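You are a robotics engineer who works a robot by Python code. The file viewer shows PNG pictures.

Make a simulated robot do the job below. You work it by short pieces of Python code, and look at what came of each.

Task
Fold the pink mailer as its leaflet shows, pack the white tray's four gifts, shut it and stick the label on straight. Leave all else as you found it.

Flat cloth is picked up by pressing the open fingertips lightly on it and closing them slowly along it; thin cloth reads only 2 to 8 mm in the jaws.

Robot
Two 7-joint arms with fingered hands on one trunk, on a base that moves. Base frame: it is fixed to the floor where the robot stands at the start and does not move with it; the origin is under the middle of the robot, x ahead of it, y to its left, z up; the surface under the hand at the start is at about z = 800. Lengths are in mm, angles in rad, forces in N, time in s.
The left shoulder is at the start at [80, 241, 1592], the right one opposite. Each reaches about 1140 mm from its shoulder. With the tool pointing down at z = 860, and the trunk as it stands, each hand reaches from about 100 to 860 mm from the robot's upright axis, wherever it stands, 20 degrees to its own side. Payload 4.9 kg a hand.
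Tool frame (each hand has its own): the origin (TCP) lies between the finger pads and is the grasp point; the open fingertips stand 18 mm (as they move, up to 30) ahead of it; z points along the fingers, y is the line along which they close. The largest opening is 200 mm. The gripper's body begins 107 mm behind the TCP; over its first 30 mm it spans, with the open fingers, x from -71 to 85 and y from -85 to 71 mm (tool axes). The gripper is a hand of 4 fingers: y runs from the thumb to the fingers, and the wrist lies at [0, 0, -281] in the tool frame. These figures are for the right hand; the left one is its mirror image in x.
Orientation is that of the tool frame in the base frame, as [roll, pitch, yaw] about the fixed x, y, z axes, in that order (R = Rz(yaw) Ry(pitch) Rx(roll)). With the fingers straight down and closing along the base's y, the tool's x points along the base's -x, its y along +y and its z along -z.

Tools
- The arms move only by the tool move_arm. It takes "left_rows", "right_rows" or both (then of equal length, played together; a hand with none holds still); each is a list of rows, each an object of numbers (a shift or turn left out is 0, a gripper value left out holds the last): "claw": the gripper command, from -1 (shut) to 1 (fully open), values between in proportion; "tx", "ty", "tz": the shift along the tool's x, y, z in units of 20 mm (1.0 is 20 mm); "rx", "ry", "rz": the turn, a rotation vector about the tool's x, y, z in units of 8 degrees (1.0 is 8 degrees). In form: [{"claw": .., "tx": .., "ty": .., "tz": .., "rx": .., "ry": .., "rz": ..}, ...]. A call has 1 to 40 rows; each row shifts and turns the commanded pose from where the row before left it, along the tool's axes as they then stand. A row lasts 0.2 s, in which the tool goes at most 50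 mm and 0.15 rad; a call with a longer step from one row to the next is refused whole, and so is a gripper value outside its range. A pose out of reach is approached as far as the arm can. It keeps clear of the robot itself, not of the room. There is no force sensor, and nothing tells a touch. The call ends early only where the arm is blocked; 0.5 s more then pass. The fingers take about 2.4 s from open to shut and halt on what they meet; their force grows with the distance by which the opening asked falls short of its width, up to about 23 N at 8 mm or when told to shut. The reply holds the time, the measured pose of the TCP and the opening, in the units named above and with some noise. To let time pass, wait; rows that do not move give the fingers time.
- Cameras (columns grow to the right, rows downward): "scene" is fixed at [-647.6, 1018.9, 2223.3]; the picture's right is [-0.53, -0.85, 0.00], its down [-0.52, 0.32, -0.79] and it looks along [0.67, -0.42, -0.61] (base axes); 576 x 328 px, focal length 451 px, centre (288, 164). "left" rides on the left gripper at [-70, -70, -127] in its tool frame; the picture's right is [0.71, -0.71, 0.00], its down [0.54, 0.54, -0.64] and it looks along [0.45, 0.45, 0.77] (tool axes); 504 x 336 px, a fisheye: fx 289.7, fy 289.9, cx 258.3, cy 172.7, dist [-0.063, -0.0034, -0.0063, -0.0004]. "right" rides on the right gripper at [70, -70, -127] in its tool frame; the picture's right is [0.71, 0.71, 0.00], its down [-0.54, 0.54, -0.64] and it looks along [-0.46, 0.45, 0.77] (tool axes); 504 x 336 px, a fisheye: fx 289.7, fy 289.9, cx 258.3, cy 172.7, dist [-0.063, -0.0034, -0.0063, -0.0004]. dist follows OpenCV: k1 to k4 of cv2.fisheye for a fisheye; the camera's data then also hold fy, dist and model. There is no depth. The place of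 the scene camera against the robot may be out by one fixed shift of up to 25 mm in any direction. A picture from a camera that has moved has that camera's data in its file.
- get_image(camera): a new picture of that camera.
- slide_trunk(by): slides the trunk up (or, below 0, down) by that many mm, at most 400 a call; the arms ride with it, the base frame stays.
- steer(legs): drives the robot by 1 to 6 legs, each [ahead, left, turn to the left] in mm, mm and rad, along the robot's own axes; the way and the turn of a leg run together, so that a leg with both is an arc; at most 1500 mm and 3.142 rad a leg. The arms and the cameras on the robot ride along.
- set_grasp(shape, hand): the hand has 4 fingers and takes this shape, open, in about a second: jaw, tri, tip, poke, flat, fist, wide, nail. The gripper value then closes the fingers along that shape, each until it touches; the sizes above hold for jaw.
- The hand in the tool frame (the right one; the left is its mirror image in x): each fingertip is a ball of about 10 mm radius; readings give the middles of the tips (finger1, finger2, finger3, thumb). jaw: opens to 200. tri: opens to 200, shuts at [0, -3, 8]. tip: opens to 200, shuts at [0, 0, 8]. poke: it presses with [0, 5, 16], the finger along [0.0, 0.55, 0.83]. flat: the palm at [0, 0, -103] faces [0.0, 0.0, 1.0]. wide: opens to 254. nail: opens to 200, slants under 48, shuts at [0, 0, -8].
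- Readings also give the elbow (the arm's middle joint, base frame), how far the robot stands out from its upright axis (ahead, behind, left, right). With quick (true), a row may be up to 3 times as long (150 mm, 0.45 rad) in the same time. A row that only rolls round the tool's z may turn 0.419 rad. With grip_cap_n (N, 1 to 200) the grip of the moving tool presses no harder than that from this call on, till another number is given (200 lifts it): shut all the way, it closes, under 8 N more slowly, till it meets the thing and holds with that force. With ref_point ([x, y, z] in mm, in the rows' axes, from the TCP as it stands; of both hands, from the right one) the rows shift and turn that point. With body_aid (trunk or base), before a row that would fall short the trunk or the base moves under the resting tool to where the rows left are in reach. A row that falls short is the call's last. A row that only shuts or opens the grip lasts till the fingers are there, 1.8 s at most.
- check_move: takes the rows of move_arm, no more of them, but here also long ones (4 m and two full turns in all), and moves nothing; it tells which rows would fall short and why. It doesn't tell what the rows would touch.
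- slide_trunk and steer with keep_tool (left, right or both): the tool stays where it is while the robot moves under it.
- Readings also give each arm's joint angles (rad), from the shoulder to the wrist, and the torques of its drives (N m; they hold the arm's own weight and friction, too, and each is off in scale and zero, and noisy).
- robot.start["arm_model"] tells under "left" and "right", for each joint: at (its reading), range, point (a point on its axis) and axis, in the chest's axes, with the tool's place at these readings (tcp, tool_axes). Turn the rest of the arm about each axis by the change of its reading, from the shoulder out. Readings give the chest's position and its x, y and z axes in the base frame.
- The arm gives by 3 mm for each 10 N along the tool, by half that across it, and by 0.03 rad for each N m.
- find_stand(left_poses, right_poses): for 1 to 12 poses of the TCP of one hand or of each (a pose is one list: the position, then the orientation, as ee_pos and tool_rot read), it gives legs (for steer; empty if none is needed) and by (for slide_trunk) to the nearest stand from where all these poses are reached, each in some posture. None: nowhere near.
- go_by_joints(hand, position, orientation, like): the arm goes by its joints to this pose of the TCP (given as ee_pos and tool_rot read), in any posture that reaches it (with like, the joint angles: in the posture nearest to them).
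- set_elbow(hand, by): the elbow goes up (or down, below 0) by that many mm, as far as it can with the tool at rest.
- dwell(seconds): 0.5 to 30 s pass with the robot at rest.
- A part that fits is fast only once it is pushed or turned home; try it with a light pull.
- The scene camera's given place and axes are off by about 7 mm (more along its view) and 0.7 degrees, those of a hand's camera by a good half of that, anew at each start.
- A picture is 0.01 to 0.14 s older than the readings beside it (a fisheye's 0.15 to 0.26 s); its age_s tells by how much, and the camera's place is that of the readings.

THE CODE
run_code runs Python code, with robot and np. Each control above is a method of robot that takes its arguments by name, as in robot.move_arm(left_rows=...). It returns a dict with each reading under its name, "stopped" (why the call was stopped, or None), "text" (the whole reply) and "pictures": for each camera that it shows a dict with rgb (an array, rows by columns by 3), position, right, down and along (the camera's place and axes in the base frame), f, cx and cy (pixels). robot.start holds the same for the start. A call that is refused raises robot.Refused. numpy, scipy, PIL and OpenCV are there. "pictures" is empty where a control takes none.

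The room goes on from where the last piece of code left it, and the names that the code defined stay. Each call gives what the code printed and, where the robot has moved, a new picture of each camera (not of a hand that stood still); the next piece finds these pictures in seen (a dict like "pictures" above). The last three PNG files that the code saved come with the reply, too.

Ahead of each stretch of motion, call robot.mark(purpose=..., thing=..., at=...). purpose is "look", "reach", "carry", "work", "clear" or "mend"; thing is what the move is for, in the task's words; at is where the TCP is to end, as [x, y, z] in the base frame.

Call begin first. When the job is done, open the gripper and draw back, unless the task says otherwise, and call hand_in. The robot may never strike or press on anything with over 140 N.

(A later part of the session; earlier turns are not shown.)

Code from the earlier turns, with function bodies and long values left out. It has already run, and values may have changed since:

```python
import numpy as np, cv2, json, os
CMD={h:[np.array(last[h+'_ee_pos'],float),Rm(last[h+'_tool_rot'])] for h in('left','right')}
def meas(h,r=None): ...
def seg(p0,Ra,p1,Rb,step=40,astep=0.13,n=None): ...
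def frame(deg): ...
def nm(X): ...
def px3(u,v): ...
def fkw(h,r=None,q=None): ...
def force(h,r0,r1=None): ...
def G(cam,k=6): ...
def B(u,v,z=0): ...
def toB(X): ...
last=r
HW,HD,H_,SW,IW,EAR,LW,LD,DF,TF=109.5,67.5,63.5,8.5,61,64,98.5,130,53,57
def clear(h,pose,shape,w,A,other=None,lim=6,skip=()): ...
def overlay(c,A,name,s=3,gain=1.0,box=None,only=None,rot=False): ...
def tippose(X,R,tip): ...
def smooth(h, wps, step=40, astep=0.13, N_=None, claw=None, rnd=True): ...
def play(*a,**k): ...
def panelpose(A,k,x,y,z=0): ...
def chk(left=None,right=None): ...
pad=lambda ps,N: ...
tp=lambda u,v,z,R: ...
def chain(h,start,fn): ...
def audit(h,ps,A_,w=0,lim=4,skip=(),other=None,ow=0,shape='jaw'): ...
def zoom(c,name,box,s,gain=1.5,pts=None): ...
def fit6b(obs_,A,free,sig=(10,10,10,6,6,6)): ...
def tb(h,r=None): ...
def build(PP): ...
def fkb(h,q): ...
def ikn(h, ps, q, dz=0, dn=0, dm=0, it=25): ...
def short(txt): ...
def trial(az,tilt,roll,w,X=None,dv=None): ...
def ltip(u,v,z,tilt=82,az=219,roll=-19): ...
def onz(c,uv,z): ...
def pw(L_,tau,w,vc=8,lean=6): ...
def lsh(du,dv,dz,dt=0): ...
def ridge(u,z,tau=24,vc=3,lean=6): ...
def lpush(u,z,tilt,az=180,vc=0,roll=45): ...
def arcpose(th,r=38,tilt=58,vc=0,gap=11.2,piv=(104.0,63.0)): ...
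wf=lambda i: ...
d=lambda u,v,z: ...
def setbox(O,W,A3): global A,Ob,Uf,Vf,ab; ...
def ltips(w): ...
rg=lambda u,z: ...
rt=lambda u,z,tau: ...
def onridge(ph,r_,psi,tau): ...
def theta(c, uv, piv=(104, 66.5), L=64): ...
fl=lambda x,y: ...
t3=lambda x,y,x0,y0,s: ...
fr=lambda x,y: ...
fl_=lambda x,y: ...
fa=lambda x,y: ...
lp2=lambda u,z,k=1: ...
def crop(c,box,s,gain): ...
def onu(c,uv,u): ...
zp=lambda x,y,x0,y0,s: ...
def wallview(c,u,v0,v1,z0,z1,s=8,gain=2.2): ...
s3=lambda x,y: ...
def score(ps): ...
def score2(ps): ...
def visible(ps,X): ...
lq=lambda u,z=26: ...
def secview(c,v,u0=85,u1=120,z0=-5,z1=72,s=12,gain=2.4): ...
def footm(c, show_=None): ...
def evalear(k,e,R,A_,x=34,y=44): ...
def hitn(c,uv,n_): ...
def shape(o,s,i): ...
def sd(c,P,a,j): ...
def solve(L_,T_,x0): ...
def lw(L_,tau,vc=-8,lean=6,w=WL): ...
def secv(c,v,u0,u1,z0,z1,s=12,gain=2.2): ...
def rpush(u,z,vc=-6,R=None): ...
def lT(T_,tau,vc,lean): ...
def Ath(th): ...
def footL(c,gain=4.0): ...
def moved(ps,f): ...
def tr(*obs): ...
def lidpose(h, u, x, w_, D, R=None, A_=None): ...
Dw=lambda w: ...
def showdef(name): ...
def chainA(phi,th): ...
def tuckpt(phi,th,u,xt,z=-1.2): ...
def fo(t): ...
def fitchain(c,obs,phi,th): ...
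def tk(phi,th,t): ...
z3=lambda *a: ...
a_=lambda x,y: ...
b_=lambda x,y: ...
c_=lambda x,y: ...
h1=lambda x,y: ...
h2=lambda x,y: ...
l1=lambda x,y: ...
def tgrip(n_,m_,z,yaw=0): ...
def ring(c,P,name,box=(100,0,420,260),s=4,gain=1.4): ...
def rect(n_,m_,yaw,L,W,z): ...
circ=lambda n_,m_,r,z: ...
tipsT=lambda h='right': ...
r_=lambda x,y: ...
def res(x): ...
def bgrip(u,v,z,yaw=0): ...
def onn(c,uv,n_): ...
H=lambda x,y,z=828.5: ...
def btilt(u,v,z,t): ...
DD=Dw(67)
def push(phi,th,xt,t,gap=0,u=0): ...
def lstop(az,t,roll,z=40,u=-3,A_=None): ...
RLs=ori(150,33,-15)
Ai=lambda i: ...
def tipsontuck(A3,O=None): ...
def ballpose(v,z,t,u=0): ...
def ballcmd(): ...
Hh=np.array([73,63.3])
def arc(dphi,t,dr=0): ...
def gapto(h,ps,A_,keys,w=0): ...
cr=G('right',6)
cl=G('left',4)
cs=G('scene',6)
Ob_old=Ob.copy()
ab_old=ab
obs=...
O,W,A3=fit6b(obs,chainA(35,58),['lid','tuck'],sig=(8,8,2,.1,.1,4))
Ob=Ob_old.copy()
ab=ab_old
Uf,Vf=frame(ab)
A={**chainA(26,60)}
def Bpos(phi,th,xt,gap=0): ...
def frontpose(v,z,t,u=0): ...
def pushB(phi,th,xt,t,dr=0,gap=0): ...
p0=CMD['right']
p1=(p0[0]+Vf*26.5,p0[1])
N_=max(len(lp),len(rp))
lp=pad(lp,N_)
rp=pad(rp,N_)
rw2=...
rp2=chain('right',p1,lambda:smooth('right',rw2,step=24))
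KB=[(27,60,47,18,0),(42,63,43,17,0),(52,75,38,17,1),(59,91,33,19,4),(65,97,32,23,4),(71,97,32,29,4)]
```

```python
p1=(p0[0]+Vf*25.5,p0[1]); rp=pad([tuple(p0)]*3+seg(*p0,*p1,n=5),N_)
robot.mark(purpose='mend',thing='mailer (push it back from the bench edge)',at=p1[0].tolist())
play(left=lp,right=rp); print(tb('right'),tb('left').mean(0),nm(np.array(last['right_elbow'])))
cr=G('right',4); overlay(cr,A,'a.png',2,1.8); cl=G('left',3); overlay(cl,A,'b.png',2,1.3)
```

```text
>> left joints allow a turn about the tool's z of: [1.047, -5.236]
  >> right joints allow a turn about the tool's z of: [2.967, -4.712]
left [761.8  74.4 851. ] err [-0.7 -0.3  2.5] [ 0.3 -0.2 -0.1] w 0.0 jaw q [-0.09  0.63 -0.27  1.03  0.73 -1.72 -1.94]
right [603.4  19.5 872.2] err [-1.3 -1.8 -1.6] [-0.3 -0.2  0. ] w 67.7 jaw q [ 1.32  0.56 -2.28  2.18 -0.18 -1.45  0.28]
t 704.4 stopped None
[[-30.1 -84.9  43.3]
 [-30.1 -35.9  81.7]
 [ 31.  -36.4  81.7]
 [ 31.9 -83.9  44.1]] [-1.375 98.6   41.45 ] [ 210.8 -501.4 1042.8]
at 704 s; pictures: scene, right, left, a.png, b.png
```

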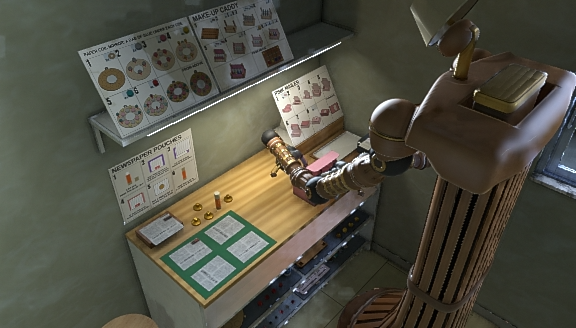

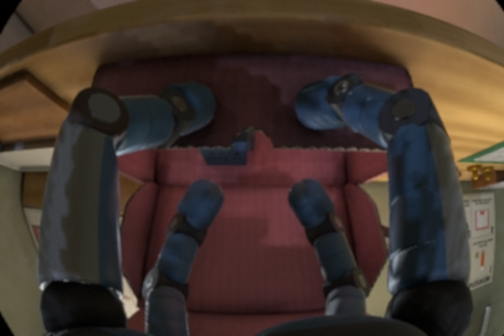

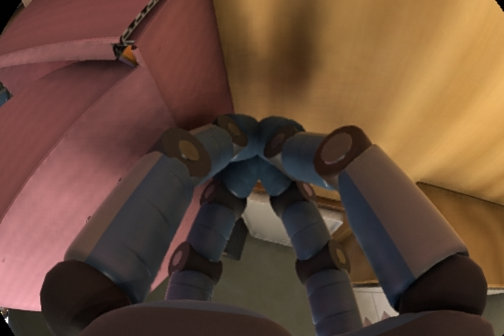

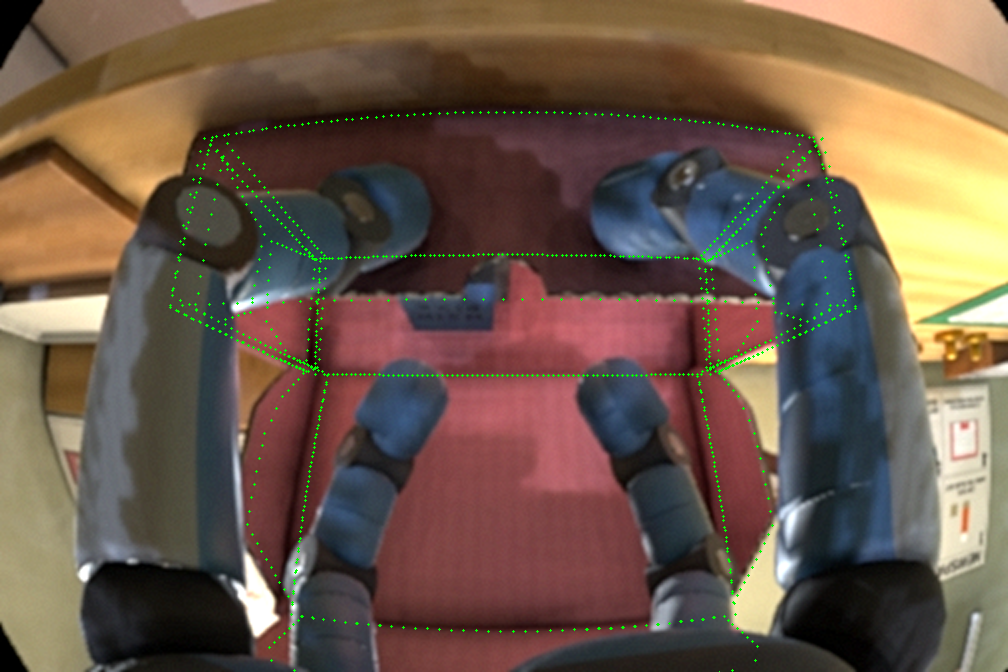

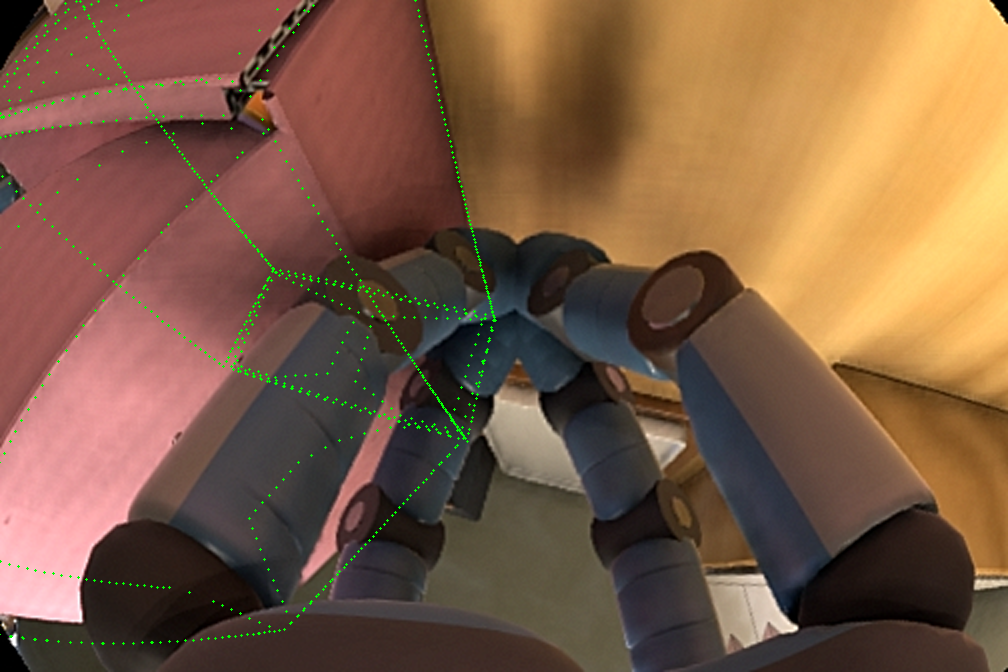

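```python
s2=lambda x,y:z3(x,y,0,0,2)
obs=[(cr,('F',-106,0),s2(198,137)),(cr,('F',106,0),s2(815,140)),(cr,('F',0,63.5),s2(503,296)),(cr,('lid',98.5,0),s2(318,368)),(cr,('lid',-98.5,0),s2(695,368)),(cr,('lid',0,130),s2(505,627)),(cl,('lid',-98.5,0),s2(278,128))]
O,W,A3=fit6b(obs,chainA(29,60),['lid'],sig=(4,3,2,.1,.1,2))
setbox(O,W,A3)
print([onz(cl,zp(*p,0,0,2),-2.5).round(1) for p in [(430,0),(467,225)]],gapto('left',meas('left'),A,['B','lid']))
ph0=A['lid']-5
rw2=[frontpose(-104,56,38),frontpose(-120,110,33),frontpose(-116,175,27),frontpose(-84,210,22),pushB(ph0,60,47,20,gap=20)]
rp2=smooth('right',rw2,step=24); b=audit('right',rp2,A,67,lim=6,other=[meas('left')],ow=0); txt=short(chk(right=rp2)); print(txt)
if not b and 'every' in txt:
    robot.mark(purpose='mend',thing='tuck flap and lid (take them anew after the slip)',at=rp2[-1][0].tolist())
    play(right=rp2); print(tb('right'),nm(np.array(last['right_elbow'])),last['stands out'])
    cr=G('right',4); overlay(cr,A,'a.png',3,1.6)
```

```text
d [ 2.6 -2.4 -0.8 -0.1 -0.  -0.5] {'lid': 34.8} rms 1.56 [2.3, -1.8, -1.9, -2.5, 0.4, -0.5, 1.3, 1.8, -1.6, 2.1, 0.4, -0.0, -1.1, 1.5]
box [ 650.7 -137.3  803. ] 15.7
[array([-79.8,  71.9,  -2.5]), array([25.5, 67.3, -2.5])] (np.float64(1.7), 'B', 'f1m')
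   right 4 [  0. -96. 173.] [('tuck', 'f2tip', 6), ('tuck', 'f3tip', 6)]
every row is in reach
at 704 s; pictures: scene
```

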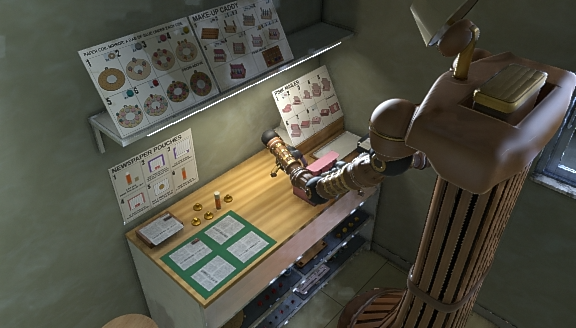

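```python
ab=14.7; Uf,Vf=frame(ab)
rw2=[frontpose(-104,56,38),frontpose(-123,110,33),frontpose(-123,172,27),frontpose(-92,207,22),pushB(ph0,60,47,20,gap=20)]
rp2=smooth('right',rw2,step=24); b=audit('right',rp2,A,67,lim=6,other=[meas('left')],ow=0); txt=short(chk(right=rp2)); print(txt)
if not b and 'every' in txt:
    robot.mark(purpose='mend',thing='tuck flap and lid (take them anew after the slip)',at=rp2[-1][0].tolist())
    play(right=rp2); print(tb('right'),nm(np.array(last['right_elbow'])),last['stands out'])
    cr=G('right',4); overlay(cr,A,'a.png',3,1.6)
```

```text
every row is in reach
  >> right joints allow a turn about the tool's z of: [1.745, -2.094]
left [761.7  75.5 851. ] err [-0.8  0.8  2.5] [ 0.2 -0.2 -0.1] w 0.0 jaw q [-0.09  0.63 -0.27  1.03  0.73 -1.72 -1.94]
right [ 653.3   31.8 1026.7] err [ 1.1 -0.9 -3. ] [-0.4 -0.1 -0.2] w 66.7 jaw q [ 1.68 -0.57 -1.83  2.21 -0.62 -1.89 -1.03]
t 708.6 stopped None
[[-29.4 -38.3 205.1]
 [-30.1  20.6 225.8]
 [ 30.9  19.7 226.1]
 [ 31.5 -37.5 206.2]] [ 197.2  -57.4 1068.3] [832.0, 300.0, 327.0, 335.0]
at 709 s; pictures: scene, right, a.png
```

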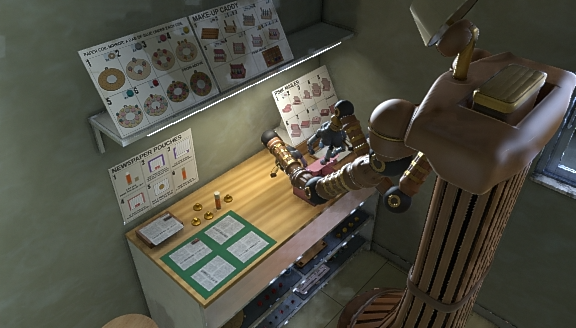

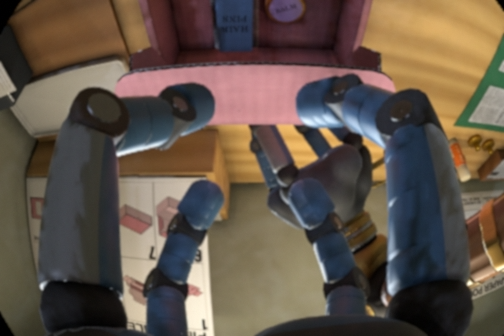

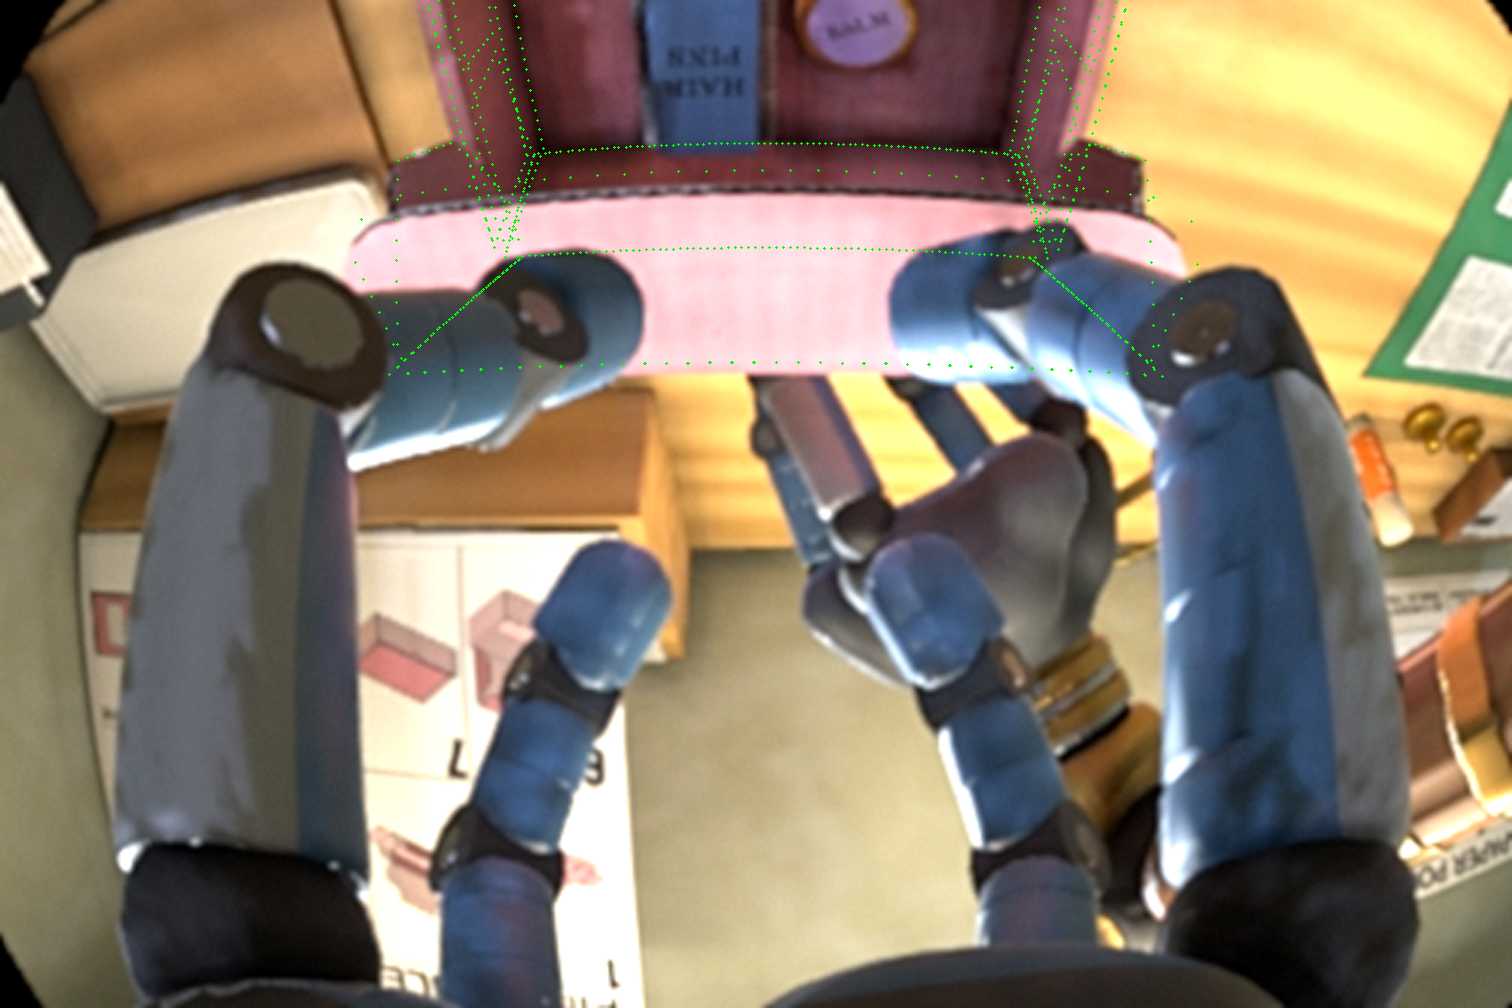

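```python
obs=[(cr,('tuck',0,0),(770,373)),(cr,('tuck',0,57),(775,190)),(cr,('tuck',76,57),(415,210)),(cr,('tuck',-76,57),(1130,210)),(cr,('dR',-103,53),(392,162)),(cr,('dL',103,53),(1142,162)),(cr,('base',0,HD),(770,146))]
O,W,A3=fit6b(obs,A,['lid','tuck'],sig=(3,2,2,.1,.1,1))
print(tipsontuck(A3,O))
KB=[(32,63,44,19,0),(42,65,42,18,0),(52,76,37,18,1),(59,91,33,19,4),(65,97,32,23,4),(71,97,32,29,4)]
ps=smooth('right',[pushB(*k) for k in KB],step=12)
print(chk(right=ps))
print([nm(x).tolist() for x in fkw('right',last)[2]],nm(np.array(last['left_elbow'])))
```

```text
d [ 1.3  1.3 -1.6  0.  -0.  -0.3] {'lid': 33.4, 'tuck': 62.6} rms 1.52 [0.0, 0.1, -0.8, -1.3, -2.8, -0.9, 2.3, -0.2, 1.9, 1.6, -1.7, 2.2, 0.9, -1.3]
[[-30.7  50.4 -29.9]
 [-31.4  -8.8 -49.6]
 [ 29.6  -7.9 -49.9]
 [ 30.2  49.6 -31. ]]
every row is in reach
right fingertips at the last pose, as now bent (base frame): [[593.0, 48.0, 877.0], [646.0, 62.0, 907.0], [660.0, 3.0, 908.0], [609.0, -11.0, 878.0]]
[[131.6, -302.6, 1546.6], [131.6, -302.7, 1436.3], [140.0, -231.1, 1323.2], [200.4, -60.0, 1064.7], [326.5, -70.8, 1120.6], [538.7, -136.8, 1292.0], [562.8, -137.5, 1226.3]] [ 428.3  134.4 1098.9]
at 709 s; pictures: scene
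```

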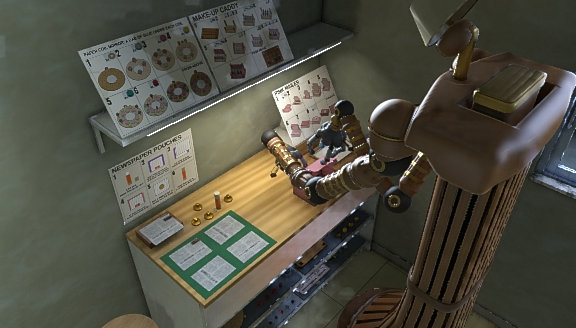

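```python
Ob=Ob+Uf*1+Vf*1
ps=smooth('right',[pushB(29,62,44,20,gap=4)]+[pushB(*k) for k in KB[:3]]+[pushB(56,85,35,18.5,3)],step=11)
robot.mark(purpose='work',thing='lid of the mailer (shut it)',at=ps[-1][0].tolist())
rL2=last
play(right=ps); print(tb('right'),tb('left').mean(0),nm(np.array(last['right_elbow'])),force('left',rL2))
A={**A,'lid':62,'tuck':82}
cr=G('right',4); overlay(cr,A,'a.png',3,1.7); cl=G('left',3); overlay(cl,A,'b.png',2,1.3)
```

```text
>> right joints allow a turn about the tool's z of: [1.571, -2.443]
left [761.5  75.4 851.3] err [-1.   0.7  2.8] [ 0.2 -0.2 -0.1] w 0.0 jaw q [-0.09  0.64 -0.27  1.03  0.73 -1.72 -1.94]
right [627.5  26.9 934.7] err [-2.1  1.2 -1.1] [-0.1 -0.   0.2] w 67.3 jaw q [ 1.43 -0.57 -1.48  2.15 -0.55 -1.69 -1.03]
t 710.9 stopped None
[[-31.9 -65.7 114.2]
 [-33.1  -6.8 133.2]
 [ 27.9  -7.2 133.1]
 [ 28.8 -64.9 114.7]] [ -8.85  100.125  41.275] [ 139.3  -56.7 1059.6] [0.1 0.2 0.8]
at 711 s; pictures: scene, right, a.png, b.png
```

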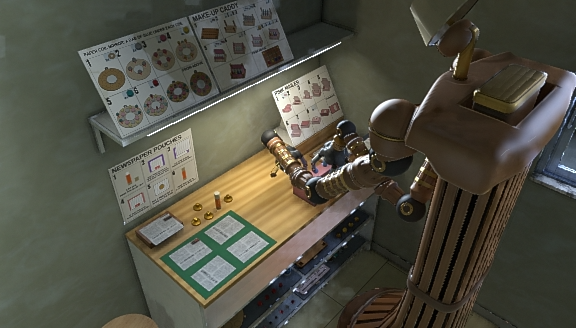

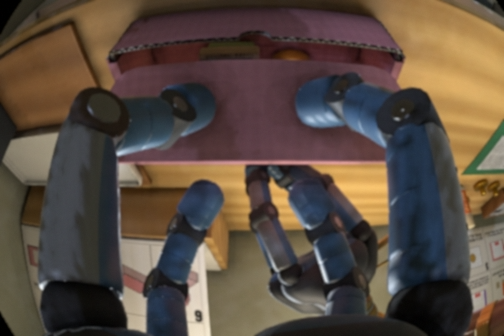

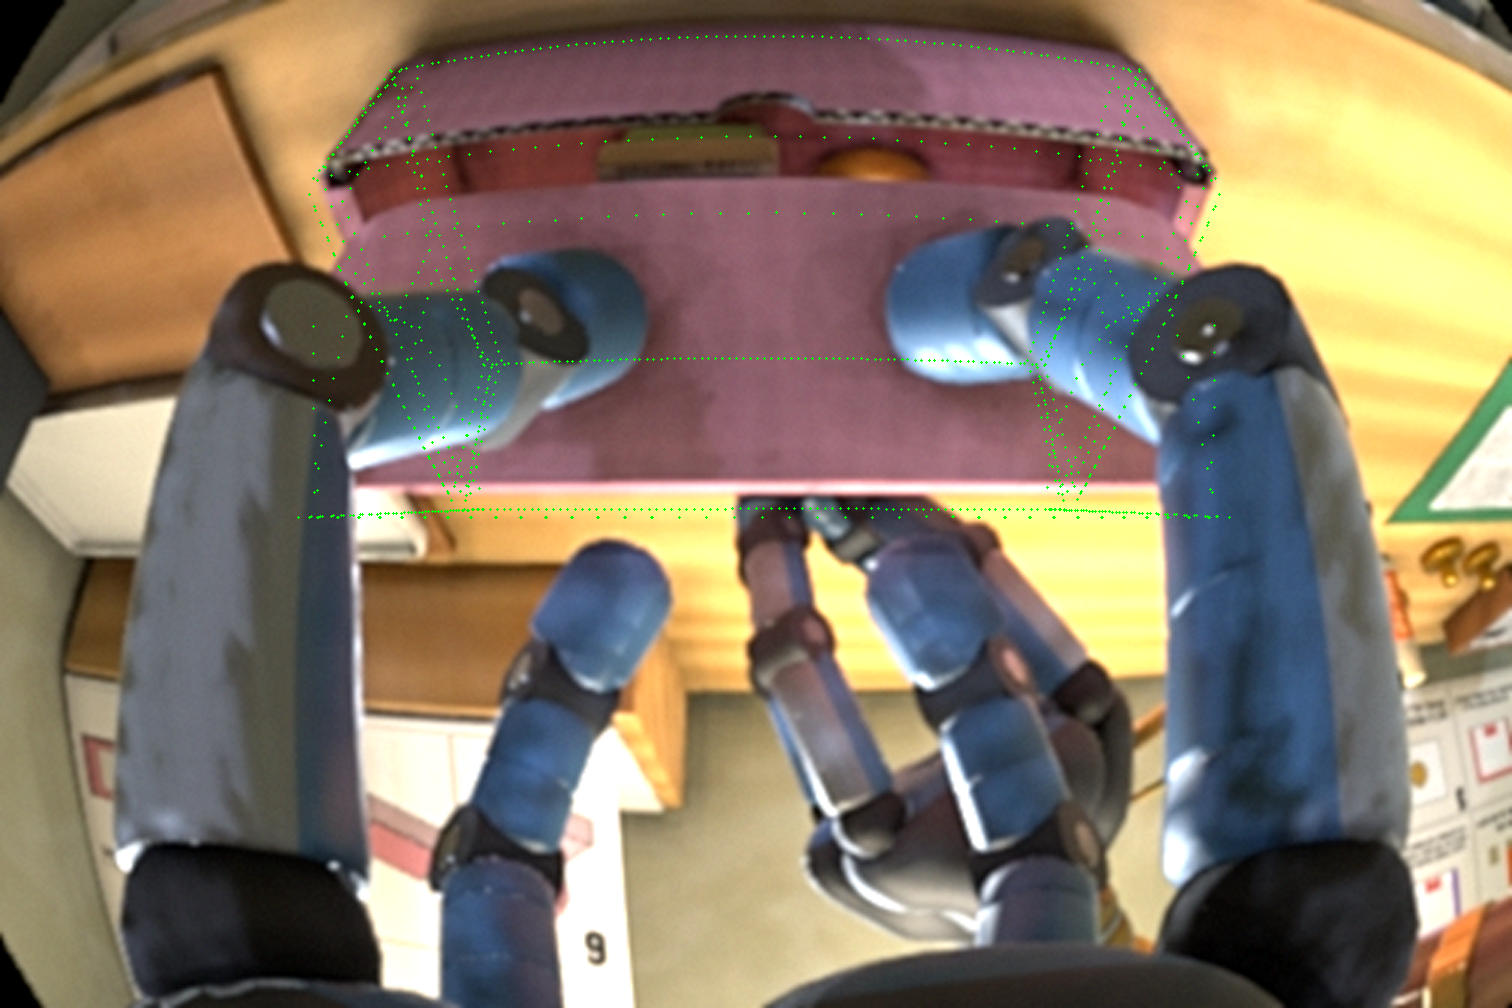

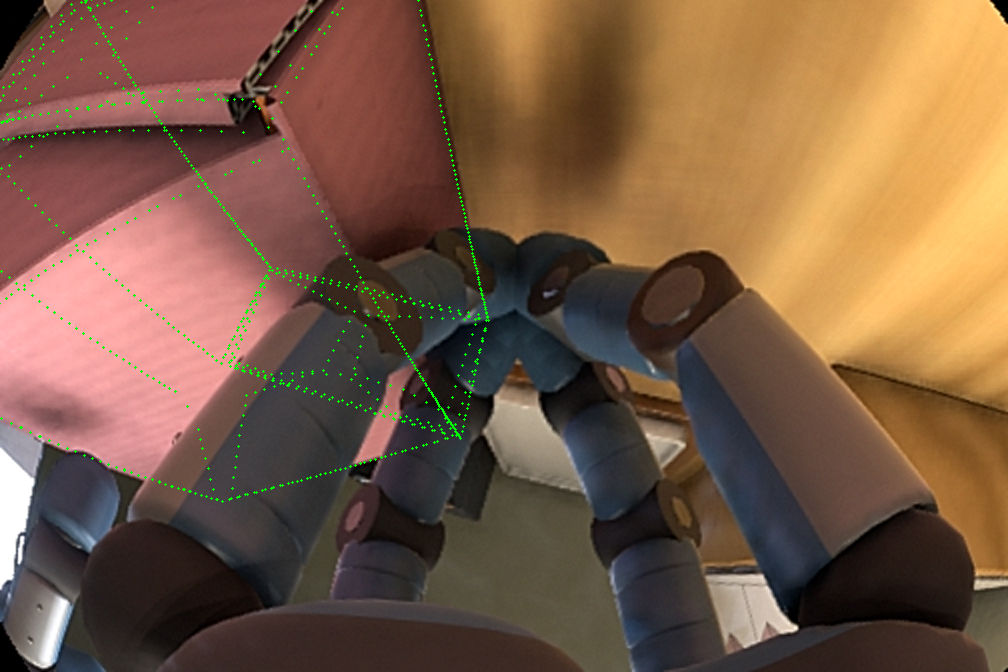

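```python
obs=[(cr,('tuck',0,0),(768,484)),(cr,('tuck',0,57),(768,180)),(cr,('tuck',76,57),(400,208)),(cr,('tuck',-76,57),(1135,200)),(cr,('F',-106,63.5),(328,165)),(cr,('F',106,63.5),(1210,160)),(cr,('F',-106,0),(402,60)),(cr,('F',106,0),(1125,52)),(cl,('lid',-98.5,0),s2(280,135)),(cl,('lid',0,130),s2(40,440))]
O,W,A3=fit6b(obs[:-1],A,['lid','tuck'],sig=(2,2,4,.1,.1,1))
print(tipsontuck(A3,O)); print(toB(panelpose(A3,'tuck',0,57,-2.4)[0]).round(1))
for ph in (56,58,60):
    kn=Hh+130*np.array([-np.sin(np.radians(ph)),np.cos(np.radians(ph))]); v_=np.array([-65.3,114.5])-kn; L_=np.hypot(*v_)
    print(ph,'theta',round(np.degrees(np.arctan2(-v_[0],v_[1]))+np.degrees(np.arcsin(12/L_))-ph,1),'xt',round(np.sqrt(L_**2-144),1))
overlay(cl,{**A,'lid':63.5},'b.png',3,1.3,box=(0,130,130,300))
cs=G('scene',4); zoom(cs,'c.png',(330,100,470,260),7,1.6)
```

```text
d [-0.9 -1.9 -3.7  0.  -0.   0.4] {'lid': 63.4, 'tuck': 83.5} rms 0.94 [-0.5, -1.2, -0.7, 0.3, -0.8, 0.1, -0.1, 0.8, -2.3, 0.1, 1.0, -0.0, 1.1, 0.1, 0.7, 1.2, 0.3, -1.7]
[[-31.   26.8 -12.1]
 [-32.2 -24.5  22.5]
 [ 28.8 -24.2  22.2]
 [ 29.7  25.9 -11.8]]
[ -0.  -74.7  88.1]
56 theta 87.9 xt 35.4
58 theta 85.4 xt 30.9
60 theta 82.5 xt 26.6
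at 711 s; pictures: b.png, c.png
```

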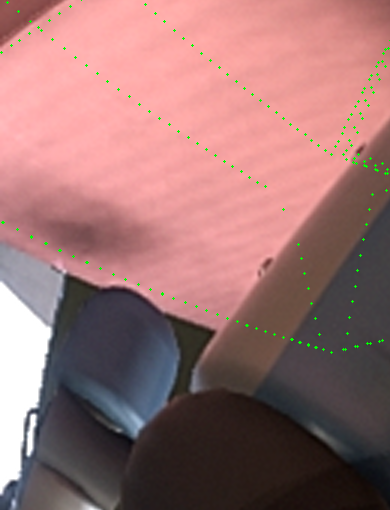

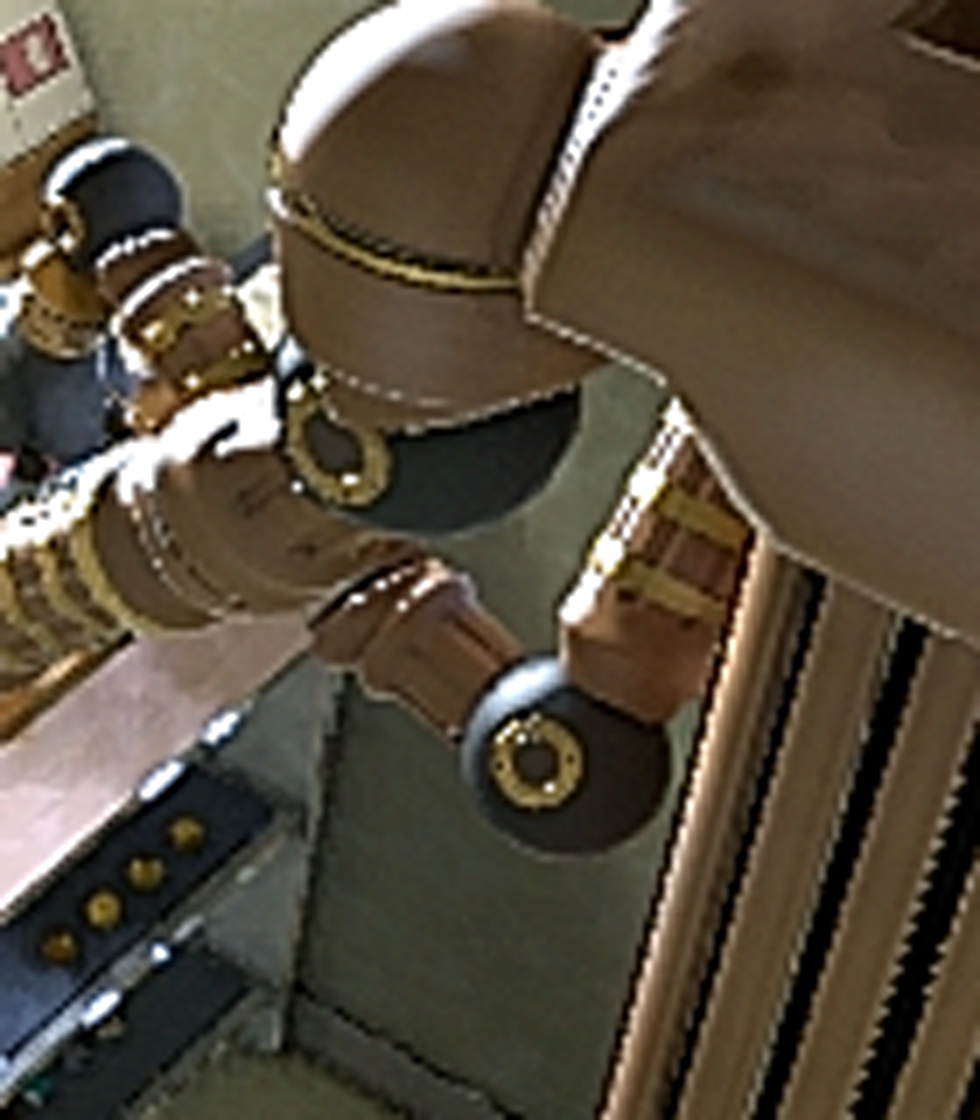

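```python
ps=smooth('right',[pushB(59.5,92,29,16,3.5),pushB(61.5,98,28,15,4)],step=6,astep=.05)
print(short(chk(right=ps)))
play(right=ps); print(tb('right'),tb('left').mean(0),nm(np.array(last['right_elbow'])),force('left',rL2))
A={**A,'lid':66.5,'tuck':98}
cr=G('right',4); overlay(cr,A,'a.png',3,1.7); cl=G('left',3); overlay(cl,A,'b.png',2,1.3)
```

```text
every row is in reach
  >> right joints allow a turn about the tool's z of: [1.571, -2.269]
left [761.7  75.5 851.4] err [-0.8  0.8  2.9] [ 0.2 -0.2 -0.2] w 0.0 jaw q [-0.09  0.64 -0.27  1.02  0.73 -1.72 -1.94]
right [634.4  26.5 918.6] err [-0.8 -0.7 -2.4] [-0.3  0.1  0.5] w 67.0 jaw q [ 1.5  -0.58 -1.53  2.08 -0.57 -1.72 -1.04]
t 711.9 stopped None
[[-29.7 -61.3  98.5]
 [-31.2  -0.4 115. ]
 [ 29.9  -0.5 115.1]
 [ 31.1 -59.2 100.4]] [ -8.875 100.325  41.375] [ 156.1  -56.5 1061. ] [ 1.3  0.8 -0.1]
at 712 s; pictures: scene, right, a.png, b.png
```

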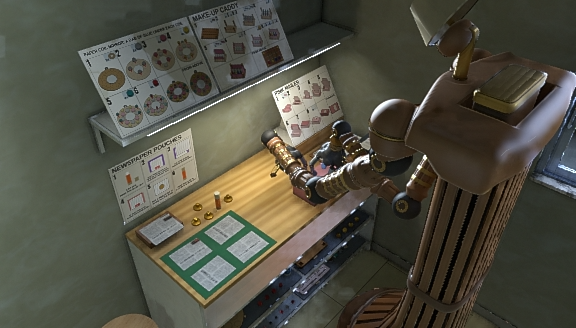

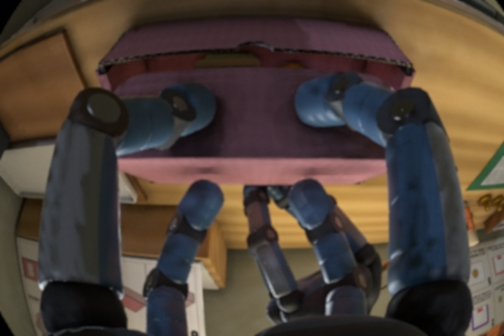

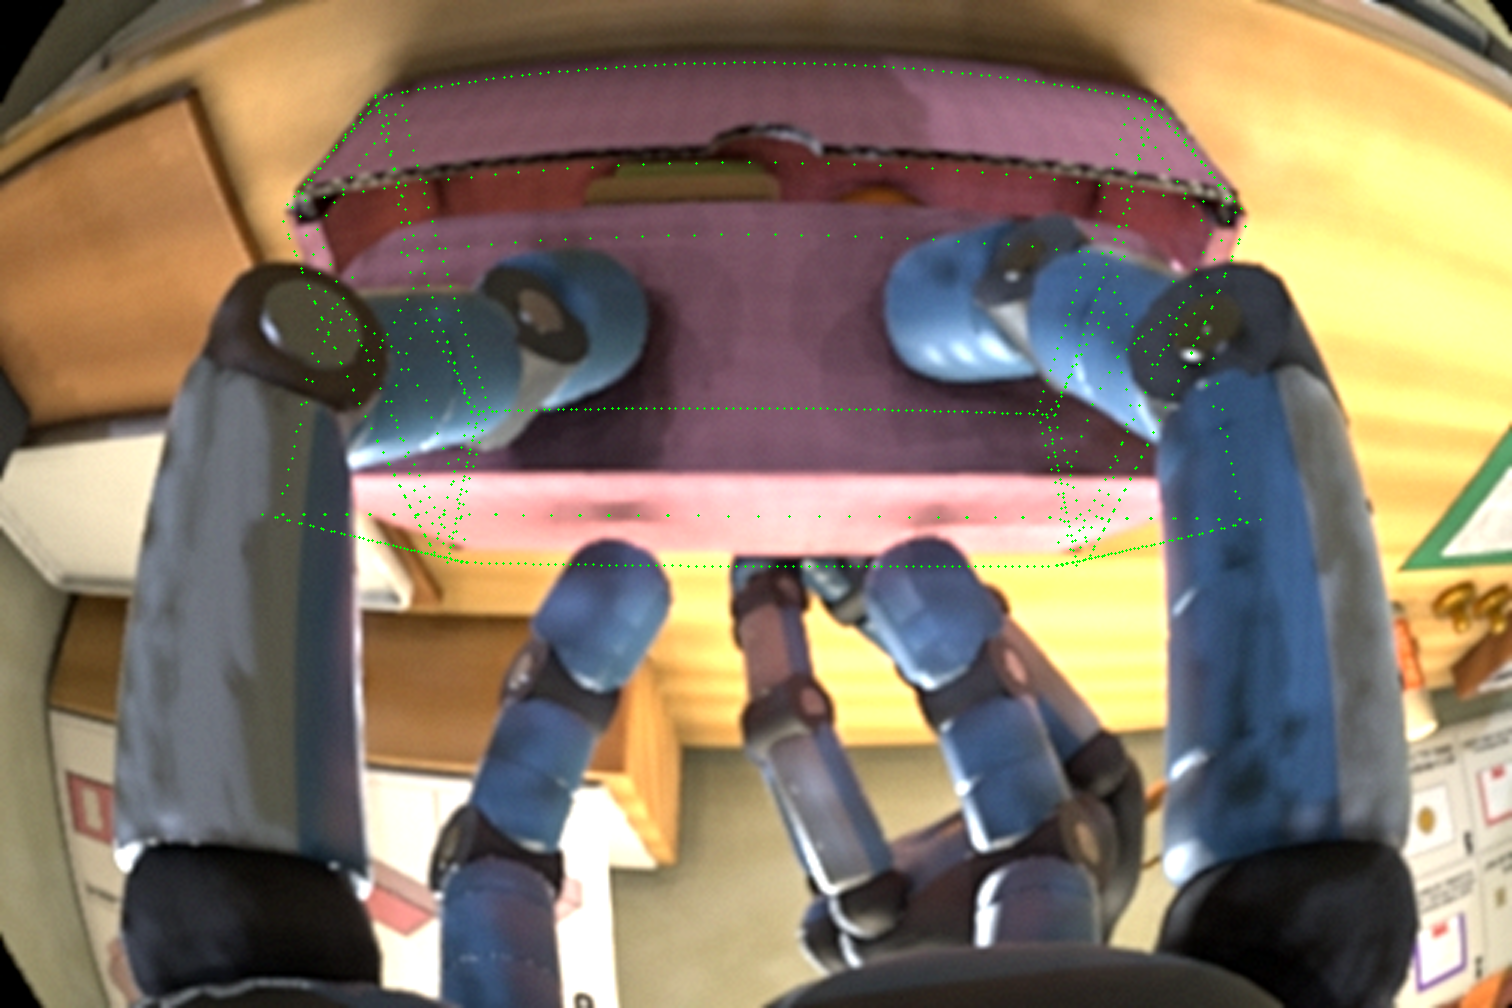

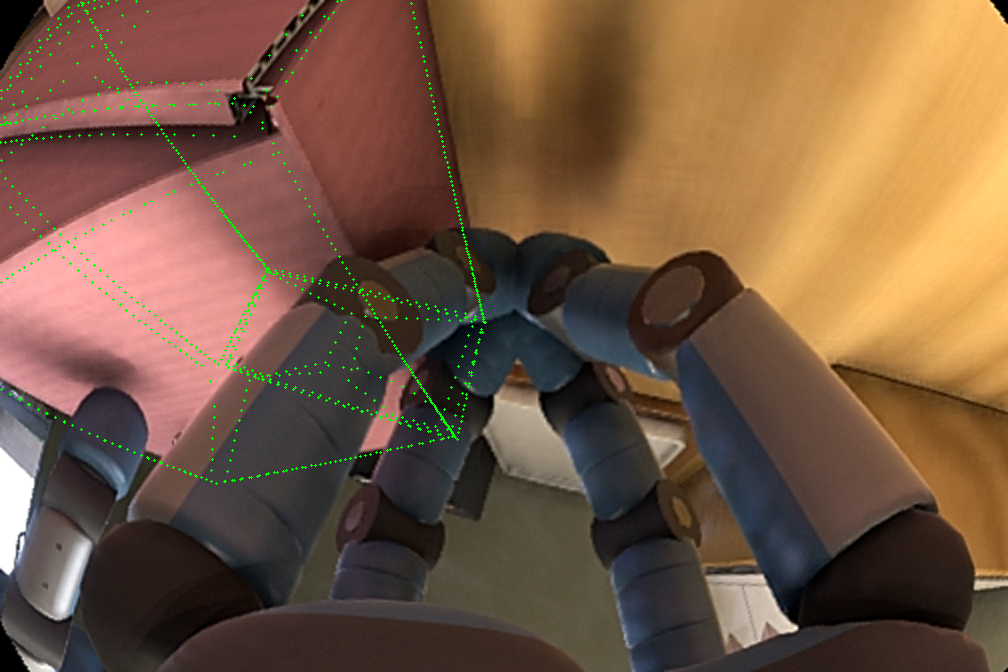

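```python
obs=[(cr,('tuck',0,0),(768,473)),(cr,('tuck',0,57),(768,203)),(cr,('tuck',76,57),(398,226)),(cr,('F',-106,63.5),(293,197)),(cr,('F',106,63.5),(1238,197)),(cr,('F',-106,0),(378,97)),(cr,('F',106,0),(1155,97)),(cr,('lid',0,0),(768,556)),(cl,('lid',-98.5,0),s2(280,137))]
O,W,A3=fit6b(obs,A,['lid','tuck'],sig=(2,2,3,.1,.1,1))
print(tipsontuck(A3,O)); tip=toB(panelpose(A3,'tuck',0,57,-2.4)[0]); print(tip.round(1))
if -66<tip[1]<-44:
    ps=smooth('right',[pushB(65,97,27,16,3),pushB(69,96,27,20,2.5),pushB(72.5,95,27,23,2)],step=6,astep=.05)
    print(short(chk(right=ps)))
    play(right=ps); print(tb('right'),tb('left').mean(0),nm(np.array(last['right_elbow'])),force('left',rL2))
    A={**A,'lid':79,'tuck':97}
    cr=G('right',4); overlay(cr,A,'a.png',3,1.7); cl=G('left',3); overlay(cl,A,'b.png',2,1.3)
```

```text
d [-0.9 -0.8 -1.3 -0.  -0.   0.4] {'lid': 68.6, 'tuck': 93.8} rms 1.38 [-0.9, 1.2, -0.7, -0.4, 1.5, -0.6, -0.5, 0.7, 0.9, 0.8, 3.2, -1.3, -2.9, -1.2, -0.8, 1.7, -1.2, 0.4]
[[-28.8  26.2  -7.6]
 [-30.3 -12.4  42.3]
 [ 30.8 -12.5  42.1]
 [ 32.   23.6  -6.4]]
[ -0.  -67.5  69.4]
at 712 s; pictures: none, as the robot has not moved
```

```python
ps=smooth('right',[pushB(65,98,27,16,3.5),pushB(69,97,27,20,3.2),pushB(72.5,96,27,23,2.5)],step=6,astep=.05)
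print(short(chk(right=ps)))
play(right=ps); print(tb('right'),tb('left').mean(0),nm(np.array(last['right_elbow'])),force('left',rL2))
A={**A,'lid':79,'tuck':97}
cr=G('right',4); overlay(cr,A,'a.png',3,1.7); cl=G('left',3); overlay(cl,A,'b.png',2,1.3)
```

```text
every row is in reach
  >> right joints allow a turn about the tool's z of: [1.745, -2.443]
left [761.8  75.5 851.4] err [-0.7  0.8  2.9] [ 0.2 -0.2 -0.2] w 0.0 jaw q [-0.1   0.64 -0.27  1.02  0.73 -1.72 -1.94]
right [623.8  24.3 899.9] err [-2.  -0.4 -0.6] [-0.3  0.3  0.3] w 67.2 jaw q [ 1.26 -0.54 -1.32  2.13 -0.49 -1.53 -0.98]
t 713.2 stopped None
[[-30.6 -67.6  77.8]
 [-30.4 -11.9 100.8]
 [ 29.4 -11.6 100.7]
 [ 30.5 -67.8  78.1]] [ -8.85  100.425  41.375] [ 104.2  -77.4 1050.8] [2.  0.4 0.5]
at 713 s; pictures: scene, right, a.png, b.png
```

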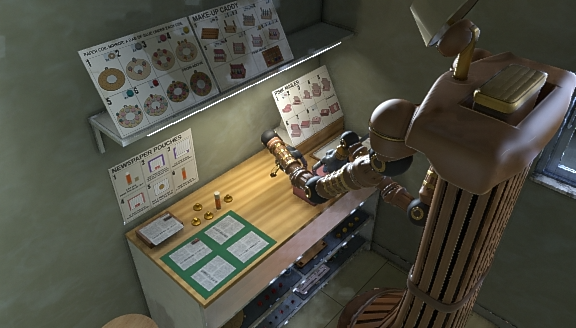

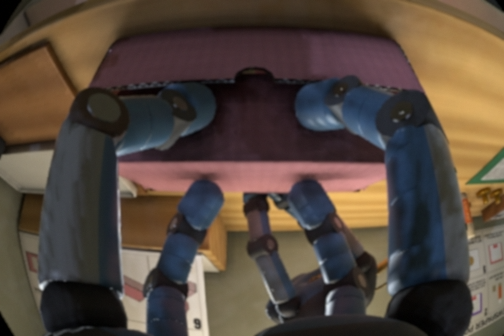

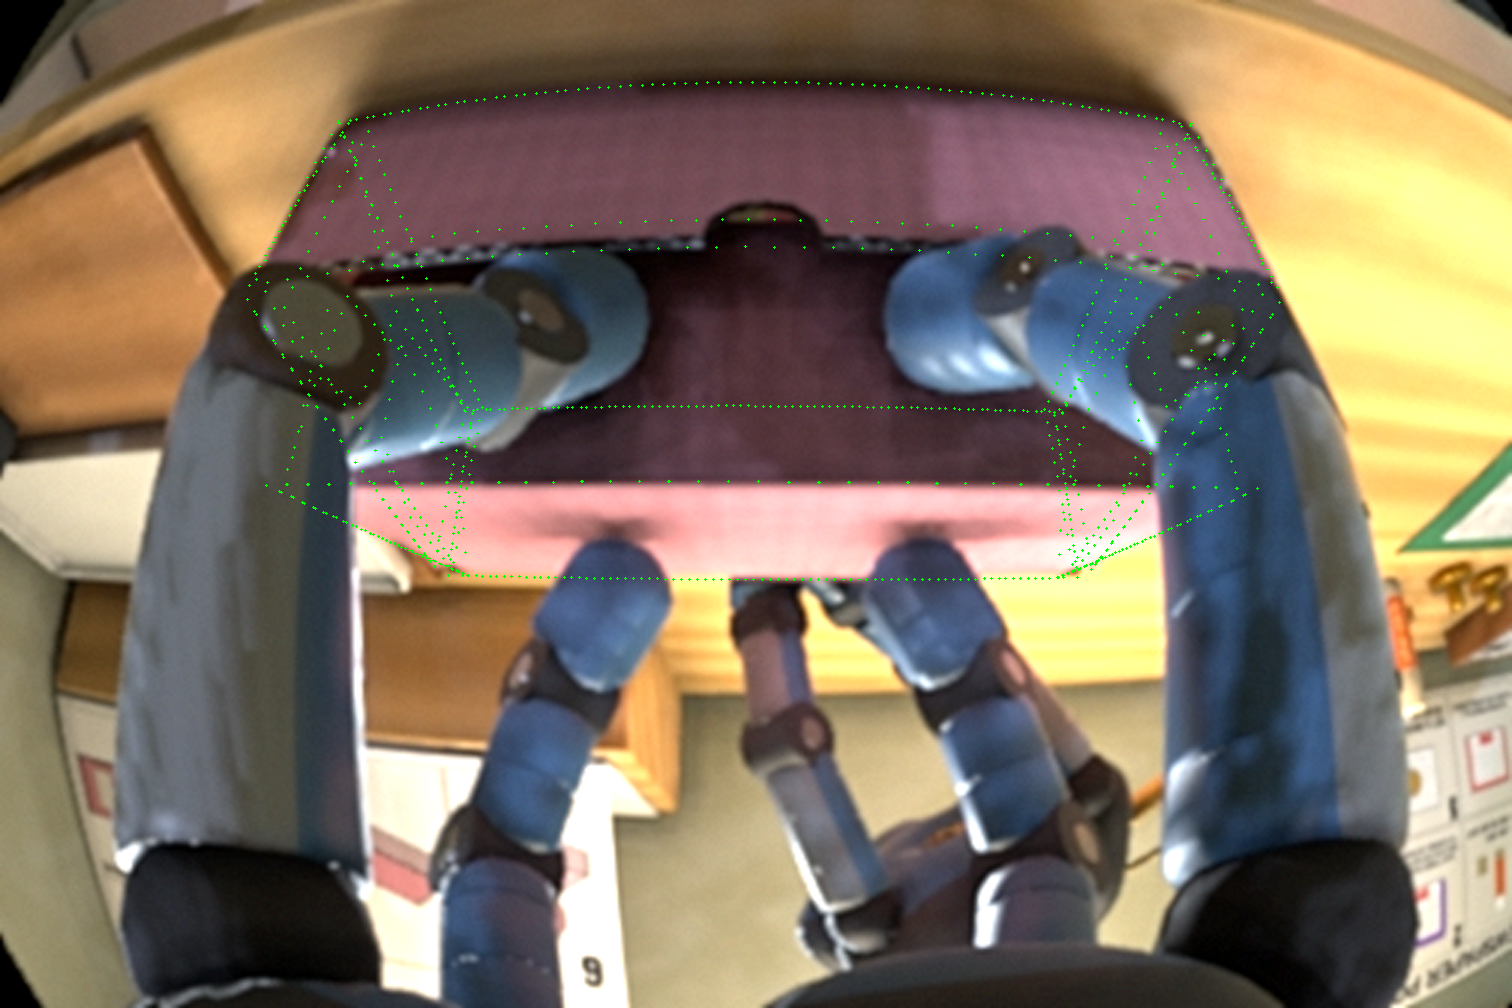

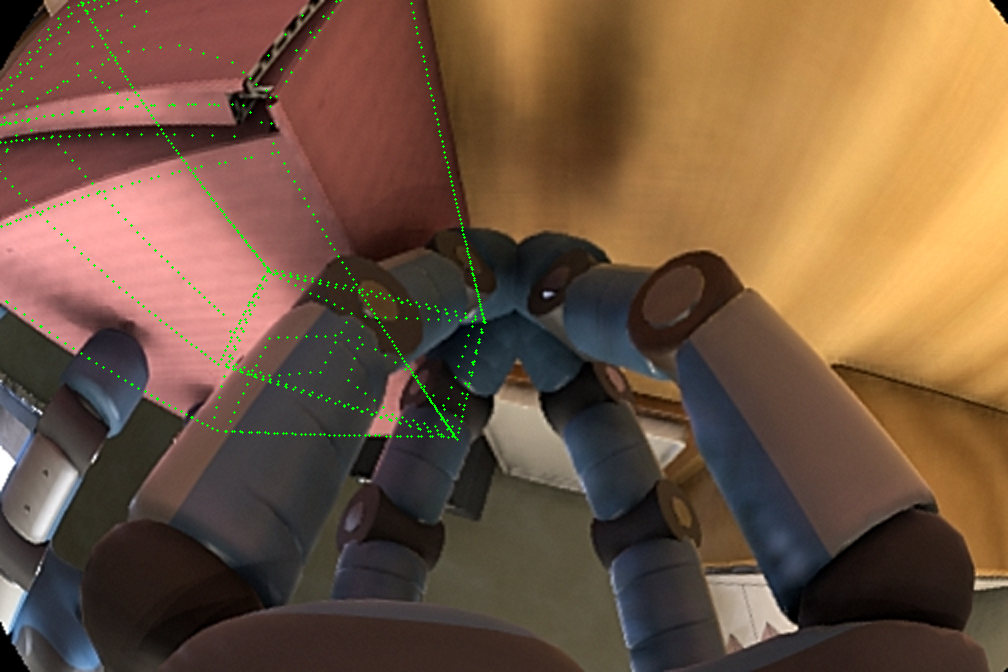

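```python
rR3=last
wps=[ballpose(-19,97,16),ballpose(-27,89,10),ballpose(-30,79,7),ballpose(-30,70,6)]
ps=smooth('right',wps,step=8,astep=.07)
print(len(ps),short(chk(right=ps)))
robot.mark(purpose='work',thing='lid of the mailer (press it home)',at=ps[-1][0].tolist())
play(right=ps); print(tb('right'),nm(np.array(last['right_elbow'])),force('right',rR3))
A={**A,'lid':95,'tuck':80}
cr=G('right',4); overlay(cr,A,'a.png',3,1.5); cl=G('left',3); overlay(cl,A,'b.png',2,1.3)
```

```text
6 every row is in reach
  >> right joints allow a turn about the tool's z of: [1.745, -2.443]
left [760.5  74.4 850.4] err [-2.  -0.3  1.9] [ 0.2 -0.4 -0.2] w 0.0 jaw q [-0.09  0.64 -0.27  1.03  0.73 -1.72 -1.94]
right [605.1  18.3 878.1] err [-0.8 -1.2  0.4] [ 0.1 -0.7 -0. ] w 66.7 jaw q [ 1.5  -0.56 -1.49  2.01 -0.57 -1.78 -1.02]
t 714.9 stopped None
[[-30.1 -91.5  63.3]
 [-29.  -32.4  71. ]
 [ 31.7 -30.7  70.8]
 [ 31.3 -91.8  63.9]] [ 157.2  -63.7 1058. ] [ 7.5 -0.7  4.4]
at 715 s; pictures: scene, right, a.png, b.png
```

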